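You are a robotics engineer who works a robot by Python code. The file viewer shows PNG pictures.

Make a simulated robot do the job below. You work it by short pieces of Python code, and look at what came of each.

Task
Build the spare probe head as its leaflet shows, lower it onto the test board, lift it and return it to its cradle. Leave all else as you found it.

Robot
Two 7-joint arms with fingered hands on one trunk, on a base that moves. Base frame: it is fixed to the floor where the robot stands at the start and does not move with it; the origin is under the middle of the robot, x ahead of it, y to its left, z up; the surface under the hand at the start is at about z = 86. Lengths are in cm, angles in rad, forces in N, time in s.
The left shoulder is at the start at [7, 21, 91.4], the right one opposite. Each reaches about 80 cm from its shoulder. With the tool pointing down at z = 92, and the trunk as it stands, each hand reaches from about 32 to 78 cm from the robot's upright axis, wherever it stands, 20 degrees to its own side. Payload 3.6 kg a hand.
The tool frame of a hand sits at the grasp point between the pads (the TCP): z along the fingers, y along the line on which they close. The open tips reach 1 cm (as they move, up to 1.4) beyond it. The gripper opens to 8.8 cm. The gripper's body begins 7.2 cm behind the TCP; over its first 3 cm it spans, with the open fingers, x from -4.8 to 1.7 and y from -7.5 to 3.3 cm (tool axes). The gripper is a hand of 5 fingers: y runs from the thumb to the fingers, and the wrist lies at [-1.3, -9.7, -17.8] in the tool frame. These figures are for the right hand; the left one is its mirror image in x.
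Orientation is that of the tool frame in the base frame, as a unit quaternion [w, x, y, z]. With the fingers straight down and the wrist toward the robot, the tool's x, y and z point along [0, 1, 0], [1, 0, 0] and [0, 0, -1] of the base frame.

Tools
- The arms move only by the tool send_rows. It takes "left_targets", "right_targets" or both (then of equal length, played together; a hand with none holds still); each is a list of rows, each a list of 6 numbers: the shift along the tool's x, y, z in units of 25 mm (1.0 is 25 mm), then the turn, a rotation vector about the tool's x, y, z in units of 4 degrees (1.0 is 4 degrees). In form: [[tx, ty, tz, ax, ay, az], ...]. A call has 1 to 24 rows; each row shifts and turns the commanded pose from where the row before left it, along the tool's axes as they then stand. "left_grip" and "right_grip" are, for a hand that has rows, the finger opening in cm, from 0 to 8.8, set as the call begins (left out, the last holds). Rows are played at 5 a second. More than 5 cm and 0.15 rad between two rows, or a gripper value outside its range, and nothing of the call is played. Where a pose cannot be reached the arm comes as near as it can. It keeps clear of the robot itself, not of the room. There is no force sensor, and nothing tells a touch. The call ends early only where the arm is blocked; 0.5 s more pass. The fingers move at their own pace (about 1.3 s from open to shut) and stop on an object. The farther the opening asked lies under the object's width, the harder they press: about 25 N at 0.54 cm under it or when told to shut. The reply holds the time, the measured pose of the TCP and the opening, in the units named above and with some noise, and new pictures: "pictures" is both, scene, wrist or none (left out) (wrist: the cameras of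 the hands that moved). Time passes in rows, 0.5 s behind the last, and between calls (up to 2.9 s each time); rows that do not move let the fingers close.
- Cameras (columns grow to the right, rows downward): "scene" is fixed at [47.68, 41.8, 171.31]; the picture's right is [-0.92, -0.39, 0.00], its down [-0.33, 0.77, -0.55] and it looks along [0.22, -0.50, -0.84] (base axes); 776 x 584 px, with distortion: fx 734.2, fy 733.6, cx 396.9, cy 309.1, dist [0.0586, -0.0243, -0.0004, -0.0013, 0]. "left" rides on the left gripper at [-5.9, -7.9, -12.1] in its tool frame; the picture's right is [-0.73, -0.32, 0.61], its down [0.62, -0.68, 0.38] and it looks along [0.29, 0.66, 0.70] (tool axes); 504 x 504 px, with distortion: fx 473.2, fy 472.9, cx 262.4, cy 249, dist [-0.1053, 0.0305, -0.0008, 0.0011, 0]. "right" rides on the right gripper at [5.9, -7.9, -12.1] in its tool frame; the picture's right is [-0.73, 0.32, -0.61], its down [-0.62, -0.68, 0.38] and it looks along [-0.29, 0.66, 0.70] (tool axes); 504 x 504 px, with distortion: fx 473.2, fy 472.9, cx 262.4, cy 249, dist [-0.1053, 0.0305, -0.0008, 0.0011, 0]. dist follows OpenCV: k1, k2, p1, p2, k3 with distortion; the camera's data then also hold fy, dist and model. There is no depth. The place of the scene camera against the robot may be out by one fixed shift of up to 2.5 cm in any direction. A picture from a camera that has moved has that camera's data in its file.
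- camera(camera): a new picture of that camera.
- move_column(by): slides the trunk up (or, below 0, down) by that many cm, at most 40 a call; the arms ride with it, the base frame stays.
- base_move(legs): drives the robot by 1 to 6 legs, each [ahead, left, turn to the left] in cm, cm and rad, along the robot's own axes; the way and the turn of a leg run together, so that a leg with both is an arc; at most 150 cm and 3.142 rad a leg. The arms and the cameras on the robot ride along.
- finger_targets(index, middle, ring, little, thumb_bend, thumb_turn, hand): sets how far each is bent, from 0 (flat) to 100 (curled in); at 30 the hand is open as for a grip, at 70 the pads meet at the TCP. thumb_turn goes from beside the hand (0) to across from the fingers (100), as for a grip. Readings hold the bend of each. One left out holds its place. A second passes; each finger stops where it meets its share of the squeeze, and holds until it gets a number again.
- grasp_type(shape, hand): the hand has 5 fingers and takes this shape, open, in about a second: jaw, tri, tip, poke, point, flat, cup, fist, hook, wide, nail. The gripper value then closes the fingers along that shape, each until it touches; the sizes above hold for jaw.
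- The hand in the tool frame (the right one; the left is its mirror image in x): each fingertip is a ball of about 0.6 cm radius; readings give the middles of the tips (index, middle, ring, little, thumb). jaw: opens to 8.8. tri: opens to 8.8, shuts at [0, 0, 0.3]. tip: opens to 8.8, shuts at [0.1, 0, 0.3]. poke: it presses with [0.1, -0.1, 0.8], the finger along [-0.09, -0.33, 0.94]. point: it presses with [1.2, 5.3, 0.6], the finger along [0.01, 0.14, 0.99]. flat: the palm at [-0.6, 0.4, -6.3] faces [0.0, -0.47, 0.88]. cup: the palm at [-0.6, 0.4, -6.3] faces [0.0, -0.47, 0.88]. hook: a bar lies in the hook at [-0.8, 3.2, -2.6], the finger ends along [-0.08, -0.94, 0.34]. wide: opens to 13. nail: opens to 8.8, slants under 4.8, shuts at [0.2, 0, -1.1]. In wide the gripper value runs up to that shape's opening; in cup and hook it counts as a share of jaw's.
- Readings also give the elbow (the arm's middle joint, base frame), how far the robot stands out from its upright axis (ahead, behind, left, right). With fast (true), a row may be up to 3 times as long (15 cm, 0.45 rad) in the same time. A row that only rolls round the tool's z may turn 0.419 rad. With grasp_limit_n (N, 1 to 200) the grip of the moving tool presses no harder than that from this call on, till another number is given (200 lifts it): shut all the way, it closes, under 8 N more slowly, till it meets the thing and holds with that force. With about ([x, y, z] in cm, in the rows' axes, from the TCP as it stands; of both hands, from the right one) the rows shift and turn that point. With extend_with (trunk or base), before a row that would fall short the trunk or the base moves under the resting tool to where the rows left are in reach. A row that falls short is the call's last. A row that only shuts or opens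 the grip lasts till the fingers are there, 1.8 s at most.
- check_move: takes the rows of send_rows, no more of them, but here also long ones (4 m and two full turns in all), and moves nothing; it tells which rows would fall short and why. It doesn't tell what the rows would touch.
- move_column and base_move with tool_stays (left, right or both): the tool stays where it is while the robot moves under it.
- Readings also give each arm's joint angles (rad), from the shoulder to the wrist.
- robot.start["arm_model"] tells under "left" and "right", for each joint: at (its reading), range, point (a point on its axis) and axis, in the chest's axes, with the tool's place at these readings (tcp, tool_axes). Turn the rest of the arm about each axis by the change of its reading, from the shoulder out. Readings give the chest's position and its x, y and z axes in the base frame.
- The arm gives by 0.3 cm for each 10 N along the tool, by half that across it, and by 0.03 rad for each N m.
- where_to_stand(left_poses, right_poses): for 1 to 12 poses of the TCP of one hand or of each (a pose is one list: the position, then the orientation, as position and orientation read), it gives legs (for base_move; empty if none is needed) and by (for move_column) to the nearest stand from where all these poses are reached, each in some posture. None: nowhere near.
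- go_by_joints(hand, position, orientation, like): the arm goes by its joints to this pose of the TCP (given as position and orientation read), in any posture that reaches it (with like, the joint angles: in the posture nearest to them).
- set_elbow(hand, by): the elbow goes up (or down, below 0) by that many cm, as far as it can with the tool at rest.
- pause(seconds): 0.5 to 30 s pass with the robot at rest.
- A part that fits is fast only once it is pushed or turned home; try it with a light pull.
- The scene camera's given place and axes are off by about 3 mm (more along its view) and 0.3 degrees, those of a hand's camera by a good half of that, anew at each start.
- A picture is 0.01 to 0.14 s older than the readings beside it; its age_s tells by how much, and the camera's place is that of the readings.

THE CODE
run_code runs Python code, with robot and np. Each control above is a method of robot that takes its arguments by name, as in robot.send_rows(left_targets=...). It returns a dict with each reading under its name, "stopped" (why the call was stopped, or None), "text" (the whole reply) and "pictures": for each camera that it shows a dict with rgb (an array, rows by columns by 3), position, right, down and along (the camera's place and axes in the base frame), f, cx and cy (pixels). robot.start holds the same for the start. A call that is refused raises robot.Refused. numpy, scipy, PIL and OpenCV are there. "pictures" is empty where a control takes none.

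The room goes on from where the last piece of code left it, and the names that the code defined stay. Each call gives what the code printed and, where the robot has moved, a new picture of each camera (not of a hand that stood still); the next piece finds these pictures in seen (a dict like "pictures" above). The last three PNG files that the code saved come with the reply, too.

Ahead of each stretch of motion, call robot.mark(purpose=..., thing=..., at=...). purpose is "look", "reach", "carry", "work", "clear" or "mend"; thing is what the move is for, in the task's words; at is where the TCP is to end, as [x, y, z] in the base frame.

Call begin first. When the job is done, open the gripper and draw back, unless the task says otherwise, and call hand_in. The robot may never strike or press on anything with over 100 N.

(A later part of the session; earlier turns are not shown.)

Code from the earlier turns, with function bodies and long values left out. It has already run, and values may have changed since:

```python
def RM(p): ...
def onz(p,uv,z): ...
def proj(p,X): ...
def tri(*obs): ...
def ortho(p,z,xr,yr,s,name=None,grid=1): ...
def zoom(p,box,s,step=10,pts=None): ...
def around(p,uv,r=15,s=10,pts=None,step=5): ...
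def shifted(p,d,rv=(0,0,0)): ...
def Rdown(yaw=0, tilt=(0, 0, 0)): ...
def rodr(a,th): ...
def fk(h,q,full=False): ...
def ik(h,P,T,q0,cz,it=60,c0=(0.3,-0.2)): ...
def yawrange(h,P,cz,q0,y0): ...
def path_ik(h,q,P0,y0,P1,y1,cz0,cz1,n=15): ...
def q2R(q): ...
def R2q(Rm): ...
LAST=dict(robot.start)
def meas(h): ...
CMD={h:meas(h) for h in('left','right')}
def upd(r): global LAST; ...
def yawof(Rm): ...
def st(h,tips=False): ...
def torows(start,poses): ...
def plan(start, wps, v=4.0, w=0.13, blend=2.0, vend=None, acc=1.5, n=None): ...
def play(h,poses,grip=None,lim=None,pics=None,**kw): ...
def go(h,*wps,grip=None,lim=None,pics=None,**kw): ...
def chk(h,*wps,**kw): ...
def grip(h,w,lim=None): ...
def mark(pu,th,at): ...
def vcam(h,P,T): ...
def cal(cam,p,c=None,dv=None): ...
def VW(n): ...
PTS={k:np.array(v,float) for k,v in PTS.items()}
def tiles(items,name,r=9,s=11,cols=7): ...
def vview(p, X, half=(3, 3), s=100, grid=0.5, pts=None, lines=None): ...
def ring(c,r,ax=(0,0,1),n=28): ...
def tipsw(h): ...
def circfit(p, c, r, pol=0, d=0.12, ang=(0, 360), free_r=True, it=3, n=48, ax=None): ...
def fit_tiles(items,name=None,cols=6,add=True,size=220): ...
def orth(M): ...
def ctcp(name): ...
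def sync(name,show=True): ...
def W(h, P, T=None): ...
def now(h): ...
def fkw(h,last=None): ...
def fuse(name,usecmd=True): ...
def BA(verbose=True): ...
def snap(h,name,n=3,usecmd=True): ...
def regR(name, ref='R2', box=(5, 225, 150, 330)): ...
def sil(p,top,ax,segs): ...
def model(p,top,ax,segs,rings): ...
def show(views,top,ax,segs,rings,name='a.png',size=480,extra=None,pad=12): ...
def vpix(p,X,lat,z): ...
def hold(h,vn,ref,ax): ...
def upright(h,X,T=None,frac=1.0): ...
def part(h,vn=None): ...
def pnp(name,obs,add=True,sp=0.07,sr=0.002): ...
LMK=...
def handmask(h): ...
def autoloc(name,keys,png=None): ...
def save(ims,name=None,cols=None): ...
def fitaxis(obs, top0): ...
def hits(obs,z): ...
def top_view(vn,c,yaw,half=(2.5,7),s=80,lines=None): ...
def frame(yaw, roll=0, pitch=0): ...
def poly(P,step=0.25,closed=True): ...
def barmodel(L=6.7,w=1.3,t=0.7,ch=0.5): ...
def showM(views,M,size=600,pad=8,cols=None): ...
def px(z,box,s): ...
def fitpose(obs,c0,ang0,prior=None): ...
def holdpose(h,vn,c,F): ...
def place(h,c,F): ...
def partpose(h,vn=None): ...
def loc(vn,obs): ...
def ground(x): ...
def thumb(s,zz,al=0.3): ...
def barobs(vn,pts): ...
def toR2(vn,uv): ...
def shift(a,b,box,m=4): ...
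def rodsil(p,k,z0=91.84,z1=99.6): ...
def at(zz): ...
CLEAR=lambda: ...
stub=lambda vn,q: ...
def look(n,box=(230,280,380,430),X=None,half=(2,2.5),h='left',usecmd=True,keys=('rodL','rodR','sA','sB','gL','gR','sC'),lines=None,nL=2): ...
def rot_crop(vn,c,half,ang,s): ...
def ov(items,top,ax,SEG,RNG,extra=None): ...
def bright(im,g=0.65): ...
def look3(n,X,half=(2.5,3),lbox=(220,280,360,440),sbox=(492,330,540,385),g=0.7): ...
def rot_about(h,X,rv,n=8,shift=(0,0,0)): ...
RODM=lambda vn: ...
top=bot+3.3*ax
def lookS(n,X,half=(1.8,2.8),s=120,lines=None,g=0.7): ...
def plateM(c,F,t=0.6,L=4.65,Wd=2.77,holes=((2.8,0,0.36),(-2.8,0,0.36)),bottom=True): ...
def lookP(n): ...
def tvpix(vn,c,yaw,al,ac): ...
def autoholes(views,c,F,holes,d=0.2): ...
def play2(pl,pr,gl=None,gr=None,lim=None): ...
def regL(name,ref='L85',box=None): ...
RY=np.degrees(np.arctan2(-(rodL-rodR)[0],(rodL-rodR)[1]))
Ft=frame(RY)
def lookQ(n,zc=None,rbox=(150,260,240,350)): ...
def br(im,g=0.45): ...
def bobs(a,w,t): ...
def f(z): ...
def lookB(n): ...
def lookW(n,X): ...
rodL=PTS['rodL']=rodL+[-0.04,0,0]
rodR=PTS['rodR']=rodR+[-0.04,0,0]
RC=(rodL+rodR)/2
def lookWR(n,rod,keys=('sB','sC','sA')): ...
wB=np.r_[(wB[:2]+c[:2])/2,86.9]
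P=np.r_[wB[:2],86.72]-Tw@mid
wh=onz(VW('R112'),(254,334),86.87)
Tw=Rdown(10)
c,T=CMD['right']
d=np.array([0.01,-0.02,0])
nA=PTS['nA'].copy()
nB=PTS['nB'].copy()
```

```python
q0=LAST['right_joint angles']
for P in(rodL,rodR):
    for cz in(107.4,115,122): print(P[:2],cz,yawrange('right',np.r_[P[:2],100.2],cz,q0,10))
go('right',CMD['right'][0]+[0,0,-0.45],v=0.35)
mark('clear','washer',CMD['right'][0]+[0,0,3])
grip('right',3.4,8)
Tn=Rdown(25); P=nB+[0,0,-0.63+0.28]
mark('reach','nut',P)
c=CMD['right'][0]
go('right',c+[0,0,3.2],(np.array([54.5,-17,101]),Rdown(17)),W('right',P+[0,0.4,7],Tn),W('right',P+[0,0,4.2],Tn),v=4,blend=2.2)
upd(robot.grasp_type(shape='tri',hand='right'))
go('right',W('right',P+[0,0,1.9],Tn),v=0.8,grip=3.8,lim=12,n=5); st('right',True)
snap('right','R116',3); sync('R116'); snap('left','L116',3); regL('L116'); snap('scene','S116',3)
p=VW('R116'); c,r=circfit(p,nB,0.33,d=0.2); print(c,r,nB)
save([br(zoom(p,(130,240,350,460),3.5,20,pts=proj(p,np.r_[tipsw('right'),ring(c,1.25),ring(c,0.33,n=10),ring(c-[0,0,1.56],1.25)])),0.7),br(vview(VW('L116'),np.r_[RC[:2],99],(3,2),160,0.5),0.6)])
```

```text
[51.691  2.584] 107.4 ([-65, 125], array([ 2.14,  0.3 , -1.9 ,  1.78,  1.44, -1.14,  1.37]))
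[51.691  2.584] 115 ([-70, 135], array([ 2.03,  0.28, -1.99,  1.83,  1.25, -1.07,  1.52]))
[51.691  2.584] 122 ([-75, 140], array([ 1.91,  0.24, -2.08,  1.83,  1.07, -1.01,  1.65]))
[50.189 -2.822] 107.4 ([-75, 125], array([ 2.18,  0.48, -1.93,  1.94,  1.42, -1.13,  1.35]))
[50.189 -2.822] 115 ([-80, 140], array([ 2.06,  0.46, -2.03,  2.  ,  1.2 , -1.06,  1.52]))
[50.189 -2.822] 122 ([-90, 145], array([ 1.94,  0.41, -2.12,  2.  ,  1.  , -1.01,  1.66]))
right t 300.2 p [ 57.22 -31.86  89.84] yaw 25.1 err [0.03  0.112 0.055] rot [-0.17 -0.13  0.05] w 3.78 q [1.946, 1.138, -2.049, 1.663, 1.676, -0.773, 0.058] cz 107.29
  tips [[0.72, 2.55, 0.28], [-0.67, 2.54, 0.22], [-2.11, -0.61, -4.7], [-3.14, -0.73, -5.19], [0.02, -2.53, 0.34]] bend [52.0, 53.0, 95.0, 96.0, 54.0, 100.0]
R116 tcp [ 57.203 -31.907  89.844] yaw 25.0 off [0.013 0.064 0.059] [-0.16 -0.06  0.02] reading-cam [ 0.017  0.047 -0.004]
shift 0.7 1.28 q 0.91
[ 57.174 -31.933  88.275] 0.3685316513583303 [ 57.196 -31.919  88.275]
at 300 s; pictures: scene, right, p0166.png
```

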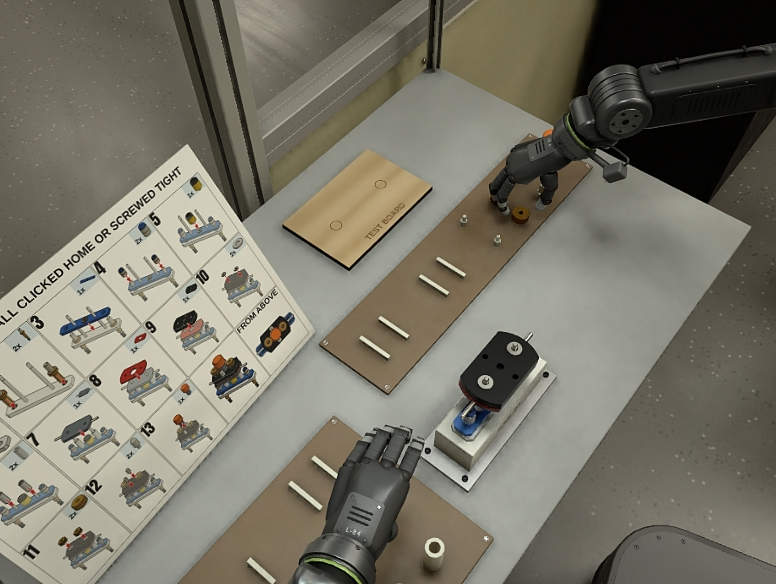

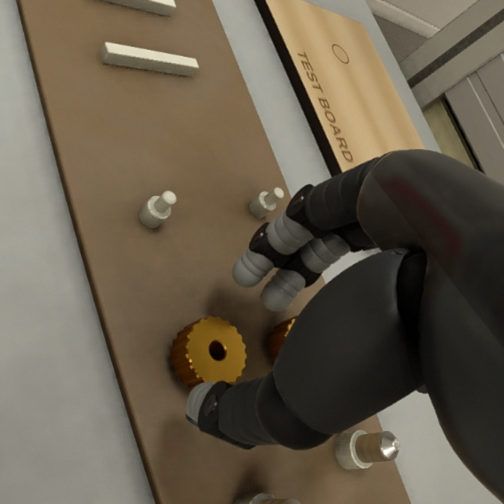

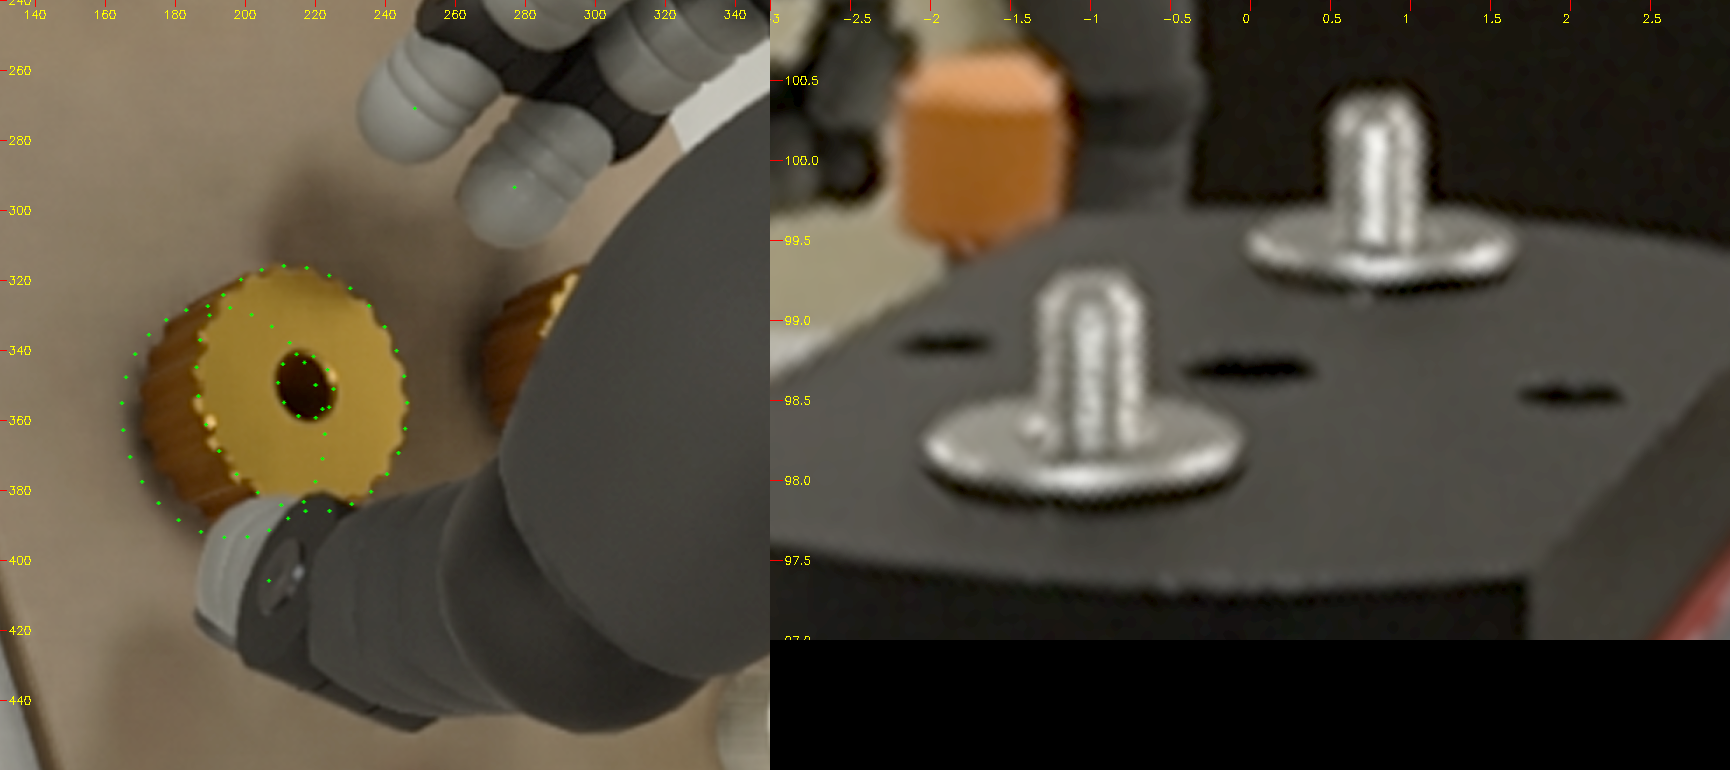

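```python
nB=np.r_[(nB[:2]+c[:2])/2,88.28]; hp=np.array([0.02,0.06,-0.3]); P=nB-Tn@hp
go('right',W('right',P,Tn),v=0.8); st('right')
grip('right',1.8,12); st('right',True)
snap('right','R117',2); sync('R117')
p=VW('R117'); c,r=circfit(p,nB,0.35,d=0.15); print(c,r); hold('right','R117',c,(0,0,1))
mark('carry','nut',rodL+[0,0,0.9])
Tn=Rdown(70); cc=CMD['right'][0]
go('right',cc+[-0.3,1,7],(np.array([54,-11,103.5]),Rdown(50)),upright('right',rodL+[0,0,3.3],Tn),upright('right',rodL+[0,0,1.56+0.55],Tn),v=3.0,blend=2.5,acc=1.0); st('right',True)
NSEG=[(0,1.17,1.25)]; NRING=[(0,1.25),(0,0.35),(1.17,1.25)]
def lookN(n,rod,h='right',save_=True):
    snap('right',f'R{n}',3); snap('left',f'L{n}',4); regL(f'L{n}'); sync(f'R{n}')
    top,ax=part('right',f'R{n}'); print('nut-rod',top-rod,ax); p=VW(f'R{n}')
    if save_: save([br(zoom(p,(185,270,315,400),5.5,10,pts=proj(p,model(p,top,ax,NSEG,NRING))),0.7),br(vview(VW(f'L{n}'),rod+[0,0,0.6],(2.8,2.0),180,0.25,lines=[ring(top,1.25,ax,n=16),ring(top-1.17*ax,1.25,ax,n=16),ring(rod,0.22,n=8)]),0.6)])
lookN(118,rodL)
```

```text
right t 301.2 p [ 57.09 -31.98  88.  ] yaw 25.1 err [-0.036  0.054  0.079] rot [-0.32 -0.1   0.08] w 3.78 q [1.908, 1.14, -2.056, 1.665, 1.655, -0.735, 0.061] cz 107.29
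right t 302.6 p [ 57.1  -31.98  88.01] yaw 25.1 err [-0.026  0.054  0.089] rot [-0.22 -0.16  0.08] w 2.0 q [1.908, 1.14, -2.056, 1.665, 1.653, -0.735, 0.063] cz 107.29
  tips [[0.72, 1.49, 0.25], [-0.67, 1.62, 0.3], [-2.12, -0.6, -5.06], [-3.04, -0.68, -5.6], [-0.02, -1.57, 0.19]] bend [62.0, 61.0, 98.0, 100.0, 61.0, 100.0]
R117 tcp [ 57.069 -31.989  88.015] yaw 25.0 off [-0.057  0.045  0.094] [-0.17 -0.09  0.04] reading-cam [ 0.031  0.009 -0.005]
[ 57.176 -31.924  88.28 ] 0.3728654844243157
held (array([ 0.013,  0.125, -0.265]), array([-0.,  0., -1.]))
right t 307.6 p [ 51.75   2.47 101.65] yaw 70.1 err [0.032 0.053 0.153] rot [0.19 0.1  0.11] w 2.02 q [1.967, 0.454, -1.73, 1.578, 2.021, -0.944, -0.154] cz 107.26
  tips [[0.76, 1.54, 0.32], [-0.67, 1.62, 0.3], [-2.05, -0.46, -5.55], [-3.1, -0.53, -5.9], [-0.02, -1.57, 0.19]] bend [62.0, 62.0, 100.0, 100.0, 61.0, 100.0]
shift -0.03 0.65 q 0.9
R118 tcp [ 51.75    2.426 101.616] yaw 70.0 off [0.032 0.009 0.118] [0.07 0.09 0.05] reading-cam [0.    0.044 0.034]
nut-rod [ 0.09  -0.037  2.135] [ 0.003 -0.004  1.   ]
at 308 s; pictures: scene, right, p0167.png
```

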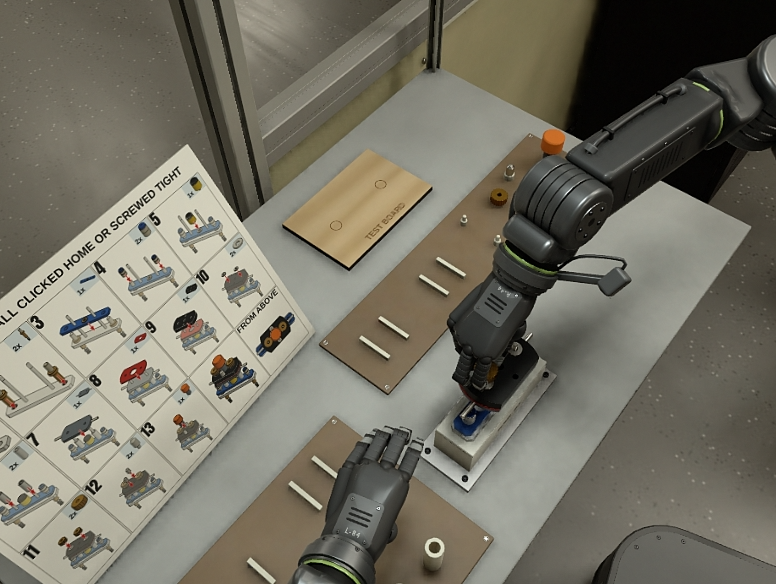

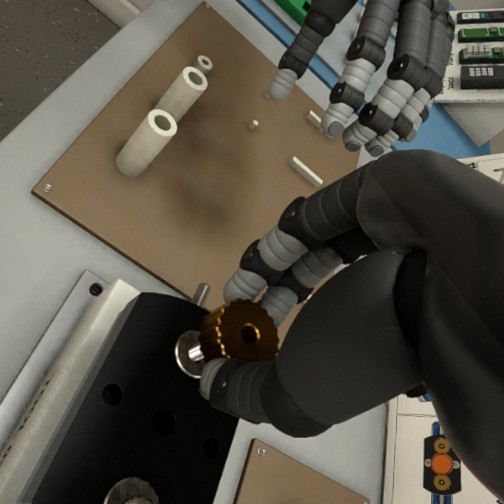

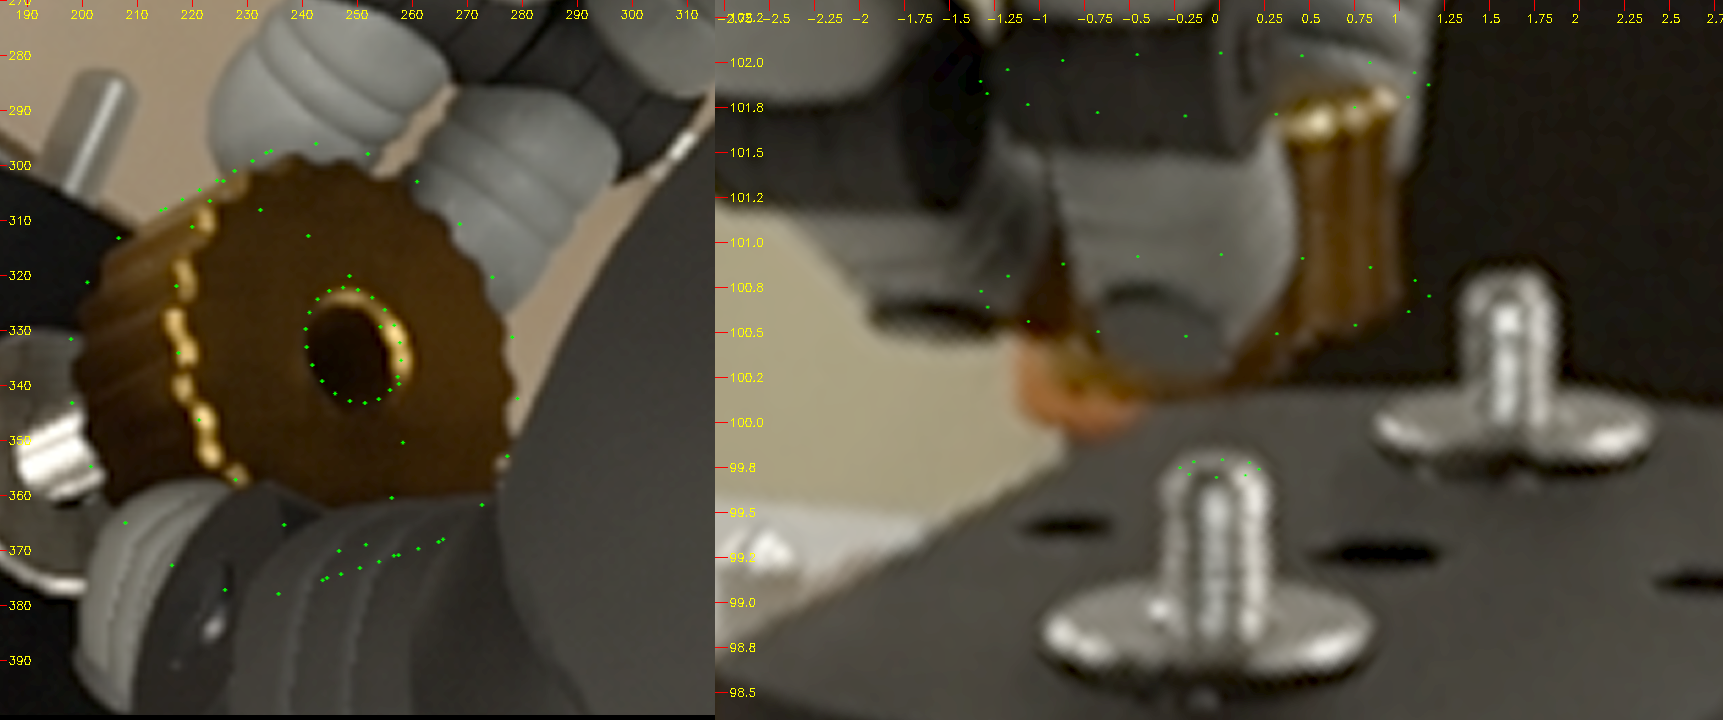

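```python
for v in('R114','R115'): autoloc(v,['rodL','sC','sA'])
kc=np.r_[RC[:2],98.67]; HK={'kC':(0,0,0.43),'kN':(0,-2.07,0.32),'kF':(0,2.07,0.32)}
obs=autoholes(['R114','R115','S116','S111','R102'],kc,Ft,list(HK.values()),d=0.2)
pl=VW('L116'); X=np.r_[RC[:2],99]
obs+=[('L116',(0,0,0),vpix(pl,X,0.0,98.69)),('L116',(0,2.07,0),vpix(pl,X,-1.9,98.84)),('L116',(0,-2.07,0),vpix(pl,X,2.0,98.53))]
xk=fitpose(obs,kc,[RY,0,0],prior=lambda x:[x[4]*2,x[5]*2]); Fk=frame(*xk[3:])
for k,(u,v,r) in HK.items(): PTS[k]=xk[:3]+Fk@[u,v,0]; LMK[k]=(r,{'pol':1,'d':0.2}); print(k,PTS[k])
autoloc('R118',['kN','kC','kF','sE','sC'],png='x'); sync('R118'); top,ax=part('right','R118'); print(top-rodL)
p=VW('R118'); save([br(zoom(p,(90,290,290,490),4.5,20,pts=proj(p,np.r_[ring(rodL-[0,0,0.5],0.28),ring(rodL-[0,0,0.88],0.28),ring(rodL-[0,0,0.88],0.86),ring(PTS['kN'],0.32),ring(PTS['kC'],0.43)])),0.5)])
```

```text
R114 dv [-0.09  0.05 -0.03] [ 0.03 -0.06  0.01] {'rodL': 0.2, 'sC': 0.1, 'sA': 0.4}
R115 dv [-0.07 -0.03 -0.02] [ 0.04 -0.07  0.01] {'rodL': 0.1, 'sC': 0.1, 'sA': 0.4}
pose [ 50.9   -0.08  98.63 -15.51   0.31   0.  ] res [ 0.5 -0.2 -0.  -0.   0.5 -0.4  0.3 -0.4 -0.  -0.3  0.7 -0.4 -0.1  0.1  0.   0.2 -0.1 -0.  -0.1  0.   0.   0.2 -0.1 -0.   0.1  0.7 -0.2  1.3  0.2
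 -0.   1.1  0.5  0.9  0.9  1.2  0.2  0.6  0. ]
kC [50.904 -0.076 98.627]
kN [48.909  0.477 98.638]
kF [52.898 -0.629 98.615]
Traceback (most recent call last):
  File "code170", line 8, in <module>
    autoloc('R118',['kN','kC','kF','sE','sC'],png='x'); sync('R118'); top,ax=part('right','R118'); print(top-rodL)
    ~~~~~~~^^^^^^^^^^^^^^^^^^^^^^^^^^^^^^^^^^^^^^^^^^^
  File "code24", line 27, in autoloc
    r0,kw=LMK[k]; uv=proj(p,PTS[k])
          ~~~^^^
KeyError: 'sE'
at 308 s; pictures: none, as the robot has not moved
```

```python
for k in('sD','sE','sF'): LMK[k]=LMK['sA']
autoloc('R118',['kN','kC','kF','sE','sB'],png='x'); sync('R118'); top,ax=part('right','R118'); print(top-rodL)
p=VW('R118'); save([br(zoom(p,(90,290,290,490),4.5,20,pts=proj(p,np.r_[ring(rodL-[0,0,0.5],0.28),ring(rodL-[0,0,0.88],0.28),ring(rodL-[0,0,0.88],0.86),ring(PTS['kN'],0.32),ring(PTS['kC'],0.43)])),0.5)])
```

```text
R118 dv [ 0.05 -0.04  0.11] [-0.06 -0.11  0.04] {'kN': 0.3, 'kC': 0.2, 'kF': 0.3, 'sB': 0.3}
R118 tcp [ 51.821   2.407 101.747] yaw 70.0 off [ 0.104 -0.01   0.25 ] [ 0.14 -0.02  0.07] reading-cam [-0.071  0.063 -0.097]
[ 0.161 -0.057  2.266]
at 308 s; pictures: p0168.png, p0169.png
```

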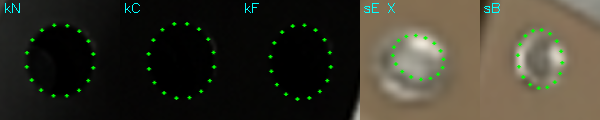

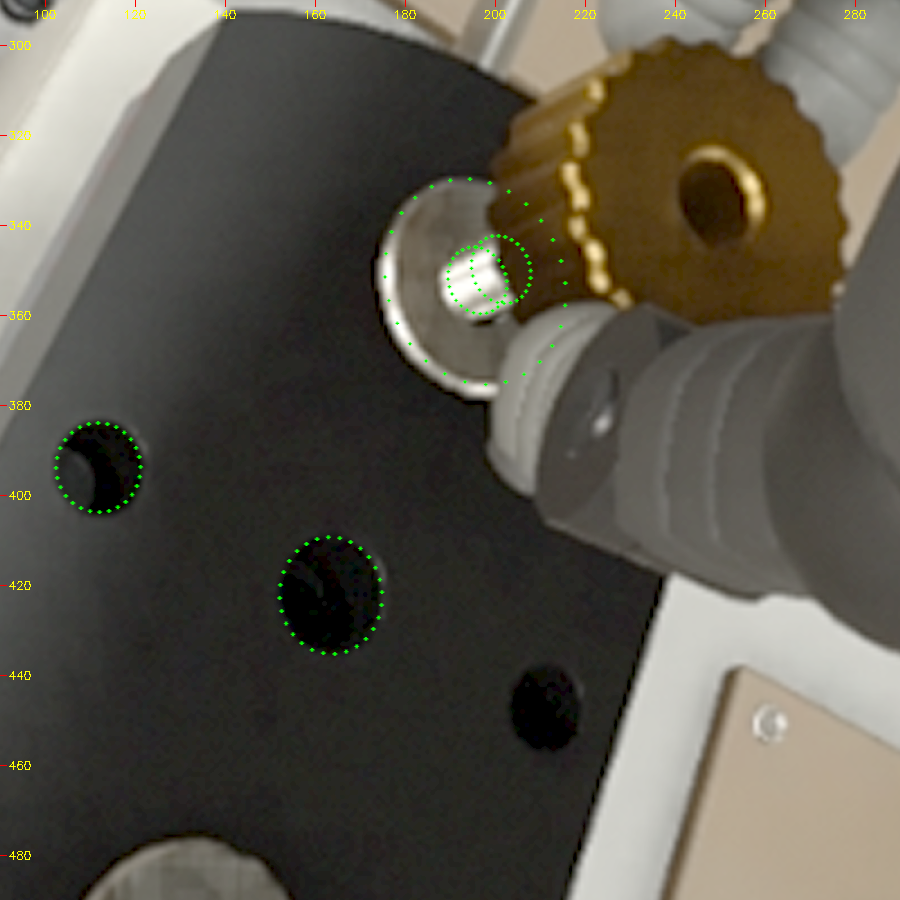

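```python
go('right',CMD['right'][0]+[-0.14,0.04,-0.38],v=0.3); st('right')
def lookN(n,rod,save_=True,keys=('kN','kC','kF','sB')):
    snap('right',f'R{n}',3); snap('left',f'L{n}',4); regL(f'L{n}'); autoloc(f'R{n}',keys); sync(f'R{n}')
    top,ax=part('right',f'R{n}'); print('nut-rod',top-rod,ax); p=VW(f'R{n}')
    if save_: save([br(zoom(p,(185,270,315,400),5.5,10,pts=proj(p,model(p,top,ax,NSEG,NRING))),0.55),br(vview(VW(f'L{n}'),rod+[0,0,0.4],(2.8,2.0),180,0.25,lines=[ring(top,1.2,ax,n=16),ring(top-1.17*ax,1.2,ax,n=16)]),0.5)])
NSEG=[(0,1.17,1.2)]; NRING=[(0,1.2),(0,0.35),(1.17,1.2)]
lookN(119,rodL)
```

```text
right t 308.2 p [ 51.67   2.54 101.2 ] yaw 70.1 err [0.092 0.083 0.083] rot [ 0.17 -0.01  0.11] w 2.06 q [1.963, 0.459, -1.733, 1.595, 2.011, -0.932, -0.145] cz 107.26
shift 0.02 0.71 q 0.9
R119 dv [-0.04 -0.08  0.09] [-0.06 -0.09  0.05] {'kN': 0.4, 'kC': 0.1, 'kF': 0.5, 'sB': 0.4}
R119 tcp [ 51.657   2.406 101.242] yaw 70.1 off [ 0.079 -0.051  0.125] [ 0.12 -0.09  0.09] reading-cam [ 0.013  0.134 -0.042]
nut-rod [-0.003 -0.057  1.761] [ 0.    -0.005  1.   ]
at 308 s; pictures: scene, right, p0170.png
```

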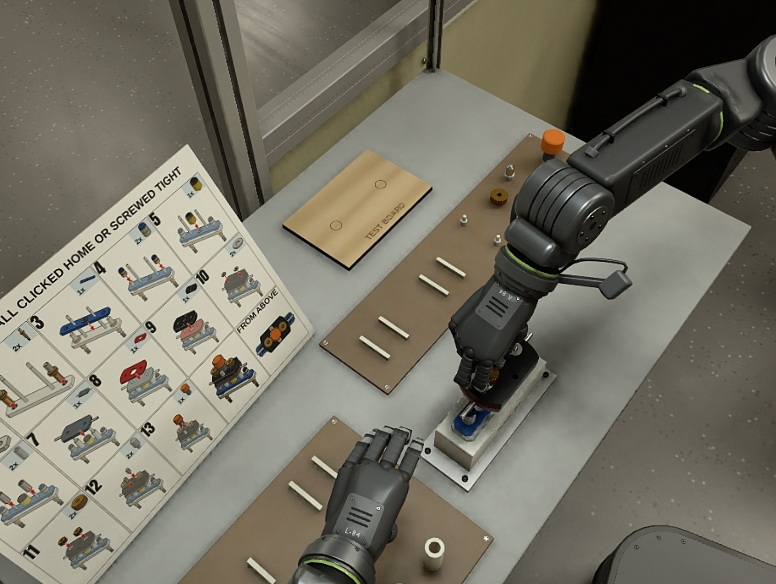

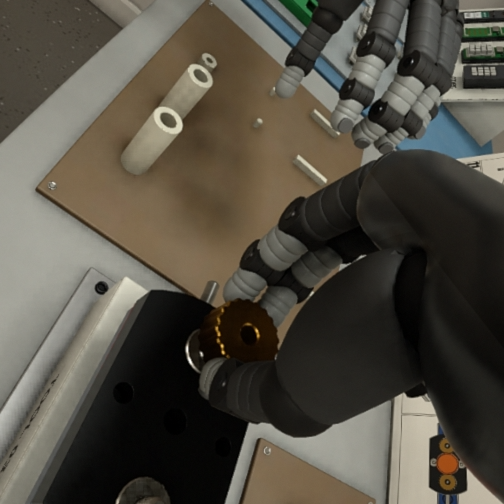

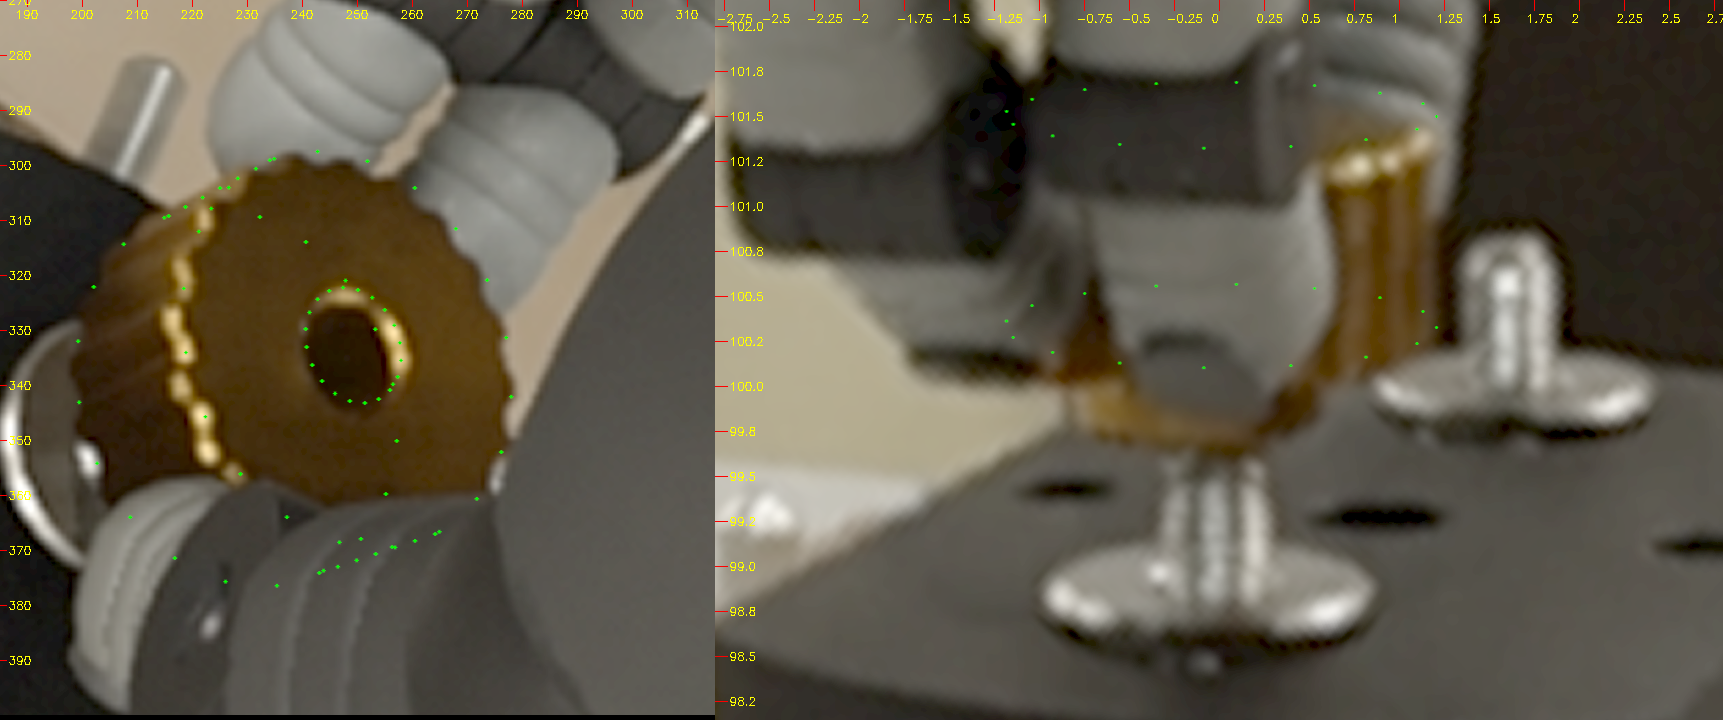

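```python
go('right',CMD['right'][0]+[0,0.03,-0.5],v=0.25); st('right'); lookN(120,rodL)
```

```text
right t 309.1 p [ 51.6    2.59 100.7 ] yaw 70.1 err [0.022 0.103 0.083] rot [0.19 0.1  0.11] w 2.06 q [1.957, 0.459, -1.738, 1.602, 2.002, -0.923, -0.14] cz 107.26
shift 0.12 0.95 q 0.92
R120 dv [-0.04 -0.05  0.08] [-0.07 -0.07  0.04] {'kN': 0.3, 'kC': 0.0, 'kF': 0.4, 'sB': 0.4}
R120 tcp [ 51.563   2.466 100.756] yaw 70.1 off [-0.015 -0.022  0.139] [0.11 0.02 0.1 ] reading-cam [ 0.037  0.124 -0.056]
nut-rod [-0.097  0.002  1.275] [ 0.002 -0.005  1.   ]
at 309 s; pictures: scene, right, p0171.png
```

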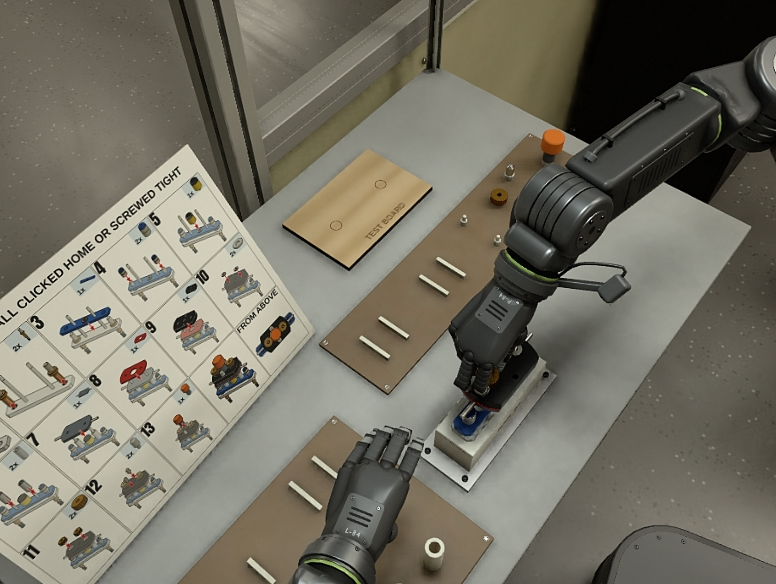

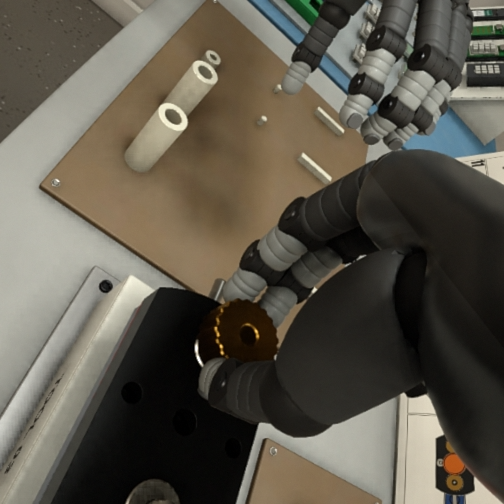

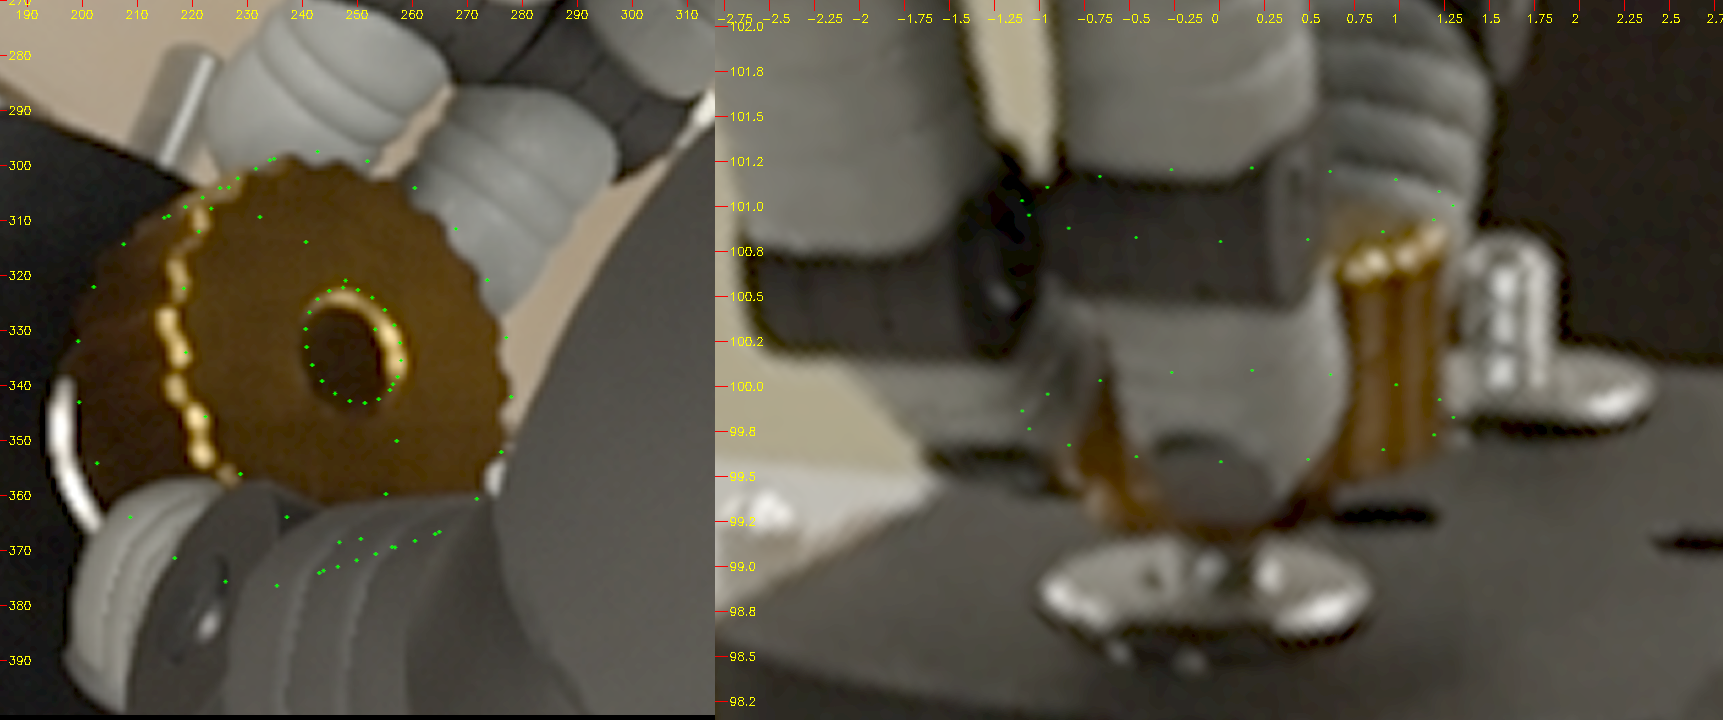

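```python
go('right',CMD['right'][0]+[0.06,0.0,-0.35],v=0.2); st('right',True); lookN(121,rodL)
```

```text
right t 310.1 p [ 51.58   2.62 100.76] yaw 70.2 err [-0.058  0.133  0.493] rot [ 0.17 -0.01  0.23] w 1.9 q [1.953, 0.461, -1.738, 1.602, 1.998, -0.92, -0.14] cz 107.26
  tips [[0.76, 1.54, 0.32], [-0.79, 1.55, 0.25], [-2.05, -0.46, -5.55], [-3.1, -0.53, -5.9], [-0.03, -1.63, 0.32]] bend [62.0, 62.0, 100.0, 100.0, 62.0, 100.0]
shift -0.56 1.77 q 0.89
R121 dv [-0.08 -0.07  0.09] [-0.06 -0.1   0.05] {'kN': 0.4, 'kC': 0.1, 'kF': 0.6, 'sB': 0.4}
R121 tcp [ 51.545   2.475 100.664] yaw 70.1 off [-0.092 -0.012  0.397] [ 0.16 -0.11  0.11] reading-cam [0.035 0.145 0.096]
nut-rod [-0.115  0.011  1.183] [-0.    -0.006  1.   ]
at 310 s; pictures: scene, p0172.png
```

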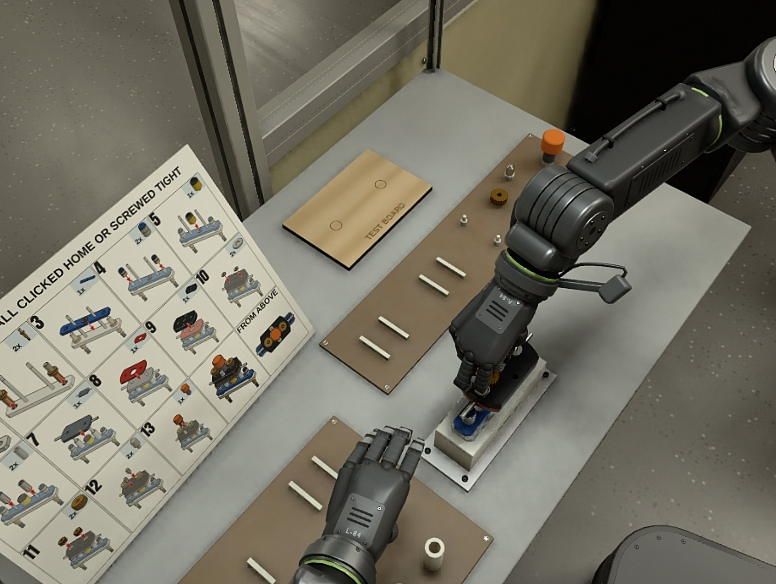

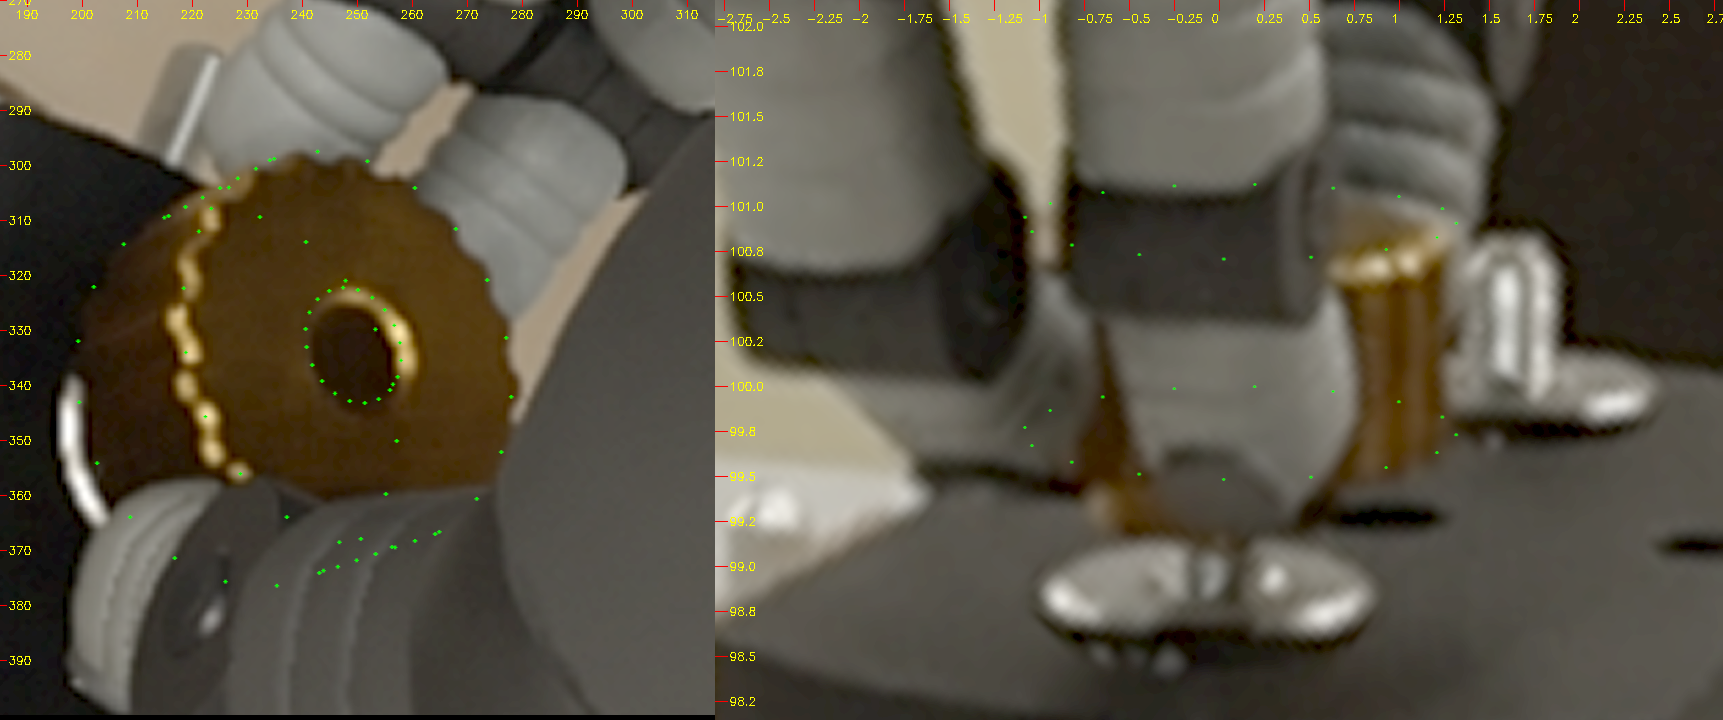

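```python
def turnposes(rod,y0,y1,z0,z1,hp=(0.01,0.11),off=(0,0),step=8.2):
    n=int(np.ceil(abs(y1-y0)/step))+1; w=np.ones(n); w[0]=w[-1]=0.5; u=np.cumsum(w)/w.sum(); ps=[]
    for t in u:
        T=Rdown(y0+(y1-y0)*t); P=np.r_[rod[:2],z0+(z1-z0)*t]-T@np.r_[hp,0]-np.r_[off,0]; ps.append((P,T))
    return ps
mark('work','nut',np.r_[rodL[:2],100.3])
print(CMD['right'][0], turnposes(rodL,70,-52,100.4,100.35)[0][0])
chkp=turnposes(rodL,70,-52,100.4,100.35)
print(robot.check_move(right_targets=torows(CMD['right'],chkp))['text'])
play('right',chkp); st('right',True); lookN(122,rodL,keys=('sB','sC','sA','sE'))
```

```text
[ 51.638   2.487 100.267] [ 51.655   2.479 100.398]
every row is in reach
right fingertips at the last pose, as now bent (base frame): [[53.1, 2.0, 100.1], [51.9, 1.1, 100.1], [49.7, 1.8, 105.9], [48.9, 1.3, 106.3], [50.7, 4.1, 100.1]]
right t 313.8 p [ 51.69   2.73 100.55] yaw -51.9 err [0.075 0.066 0.2  ] rot [-0.07 -0.15  0.07] w 1.99 q [2.414, -0.197, -2.292, 1.403, 2.061, -1.408, 2.086] cz 107.39
  tips [[0.76, 1.54, 0.32], [-0.68, 1.57, 0.28], [-2.05, -0.46, -5.55], [-3.1, -0.53, -5.9], [0.07, -1.57, 0.21]] bend [61.0, 61.0, 100.0, 100.0, 61.0, 100.0]
shift 0.14 1.07 q 0.92
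R122 dv [-0.01  0.03  0.03] [-0.08  0.04  0.  ] {'sB': 0.4, 'sA': 0.6}
R122 tcp [ 51.674   2.73  100.545] yaw -51.9 off [0.059 0.066 0.195] [-0.06 -0.08  0.13] reading-cam [0.016 0.    0.005]
nut-rod [0.07  0.056 1.064] [-0.002  0.     1.   ]
at 314 s; pictures: scene, right, p0173.png
```

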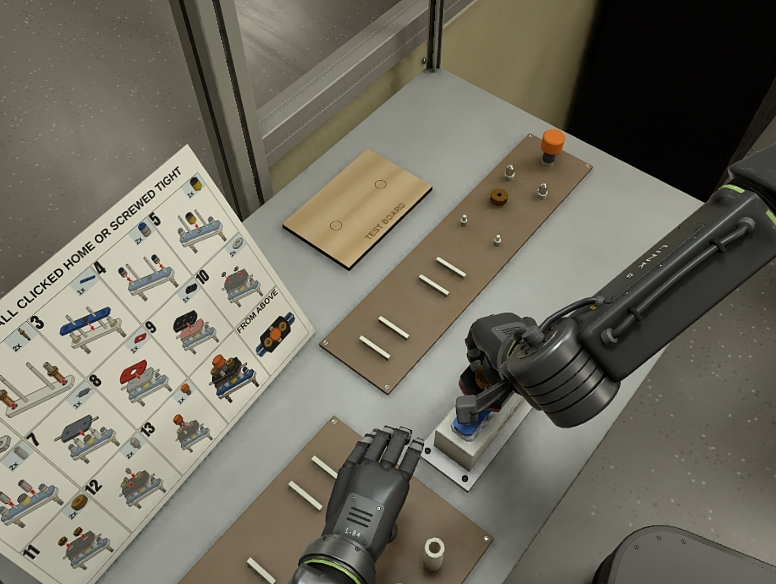

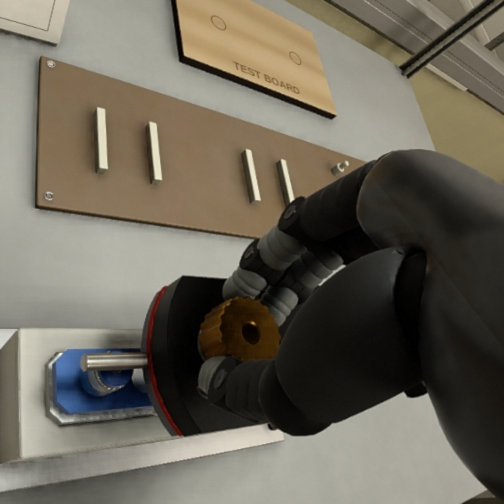

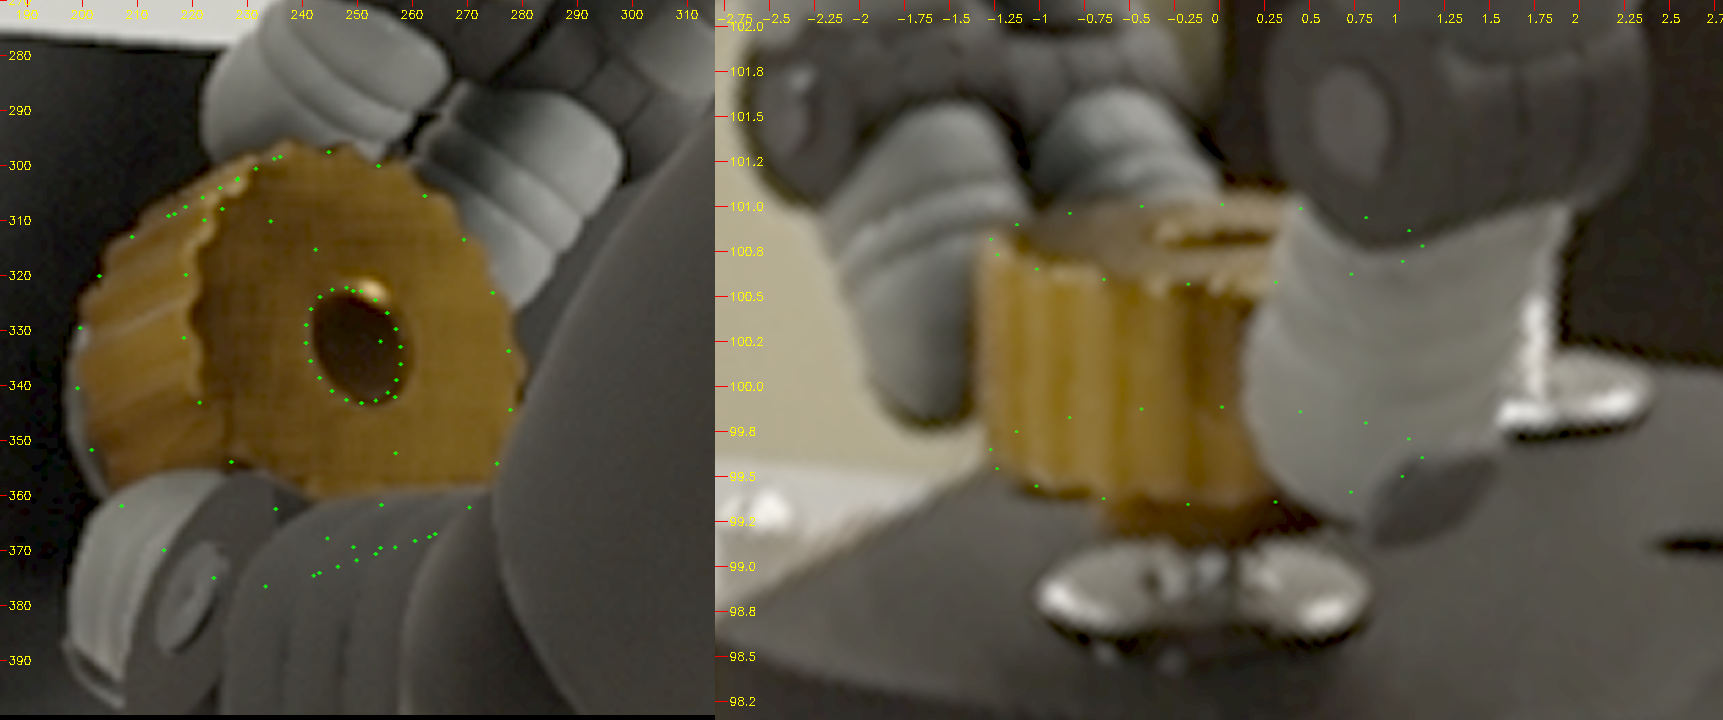

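```python
def stroke(rod,z0,z1,y0=118,y1=-50,g=1.8,lim=12,gopen=3.6,back=True,off=(0,0)):
    if back:
        ya=yawof(CMD['right'][1]); ps=turnposes(rod,ya,y0,CMD['right'][0][2]+0.05,z0,step=14,off=off)
        r=play('right',[CMD['right']]+ps,grip=gopen,fast=True)
        if r.get('stopped'): return False
    ps=turnposes(rod,y0,y1,z0,z1,step=8.4,off=off)
    r=play('right',[CMD['right']]*2+ps,grip=g,lim=lim)
    return not r.get('stopped')
print(len(turnposes(rodL,118,-50,0,0,step=8.4)))
ps=turnposes(rodL,-52,118,100.45,100.45,step=14); print(robot.check_move(right_targets=torows(CMD['right'],ps))['text'])
```

```text
21
every row is in reach
right fingertips at the last pose, as now bent (base frame): [[50.5, 3.7, 100.2], [51.7, 4.4, 100.2], [53.8, 3.3, 106.0], [54.8, 3.7, 106.4], [52.5, 1.2, 100.3]]
at 314 s; pictures: scene
```

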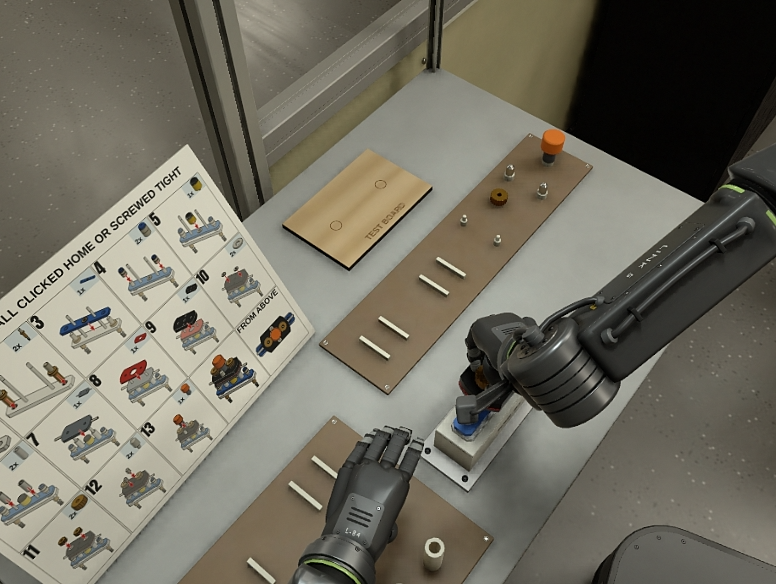

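```python
ya=yawof(CMD['right'][1]); ps=turnposes(rodL,ya,118,100.42,100.45,step=14)
play('right',[CMD['right']]+ps,grip=3.6,fast=True); st('right')
snap('left','L123',4); regL('L123'); snap('right','R123',1)
stroke(rodL,100.45,100.33,back=False); st('right',True)
snap('left','L124',4); regL('L124'); snap('right','R124',2)
def nutv(vs,rod): save([br(vview(VW(v),rod+[0,0,0.1],(1.7,1.6),180,0.25),0.5) for v in vs])
nutv(['L122','L123','L124'],rodL)
```

```text
right t 318.4 p [ 51.72   2.54 100.48] yaw 118.2 err [-0.031  0.049  0.03 ] rot [0.22 0.06 0.24] w 3.47 q [1.85, 0.253, -1.688, 1.133, 2.436, -1.401, -1.222] cz 107.59
shift -0.04 0.81 q 0.86
right t 324.2 p [ 51.72   2.65 100.4 ] yaw -50.2 err [ 0.108 -0.012  0.07 ] rot [ 0.12 -0.32 -0.23] w 1.92 q [2.4, -0.178, -2.265, 1.419, 2.018, -1.407, 2.086] cz 107.29
  tips [[0.76, 1.55, 0.42], [-0.8, 1.72, 0.41], [-2.14, -0.26, -5.49], [-3.11, -0.52, -5.97], [0.09, -1.58, 0.2]] bend [62.0, 60.0, 100.0, 100.0, 60.0, 100.0]
shift 0.51 1.06 q 0.9
at 324 s; pictures: scene, p0174.png
```

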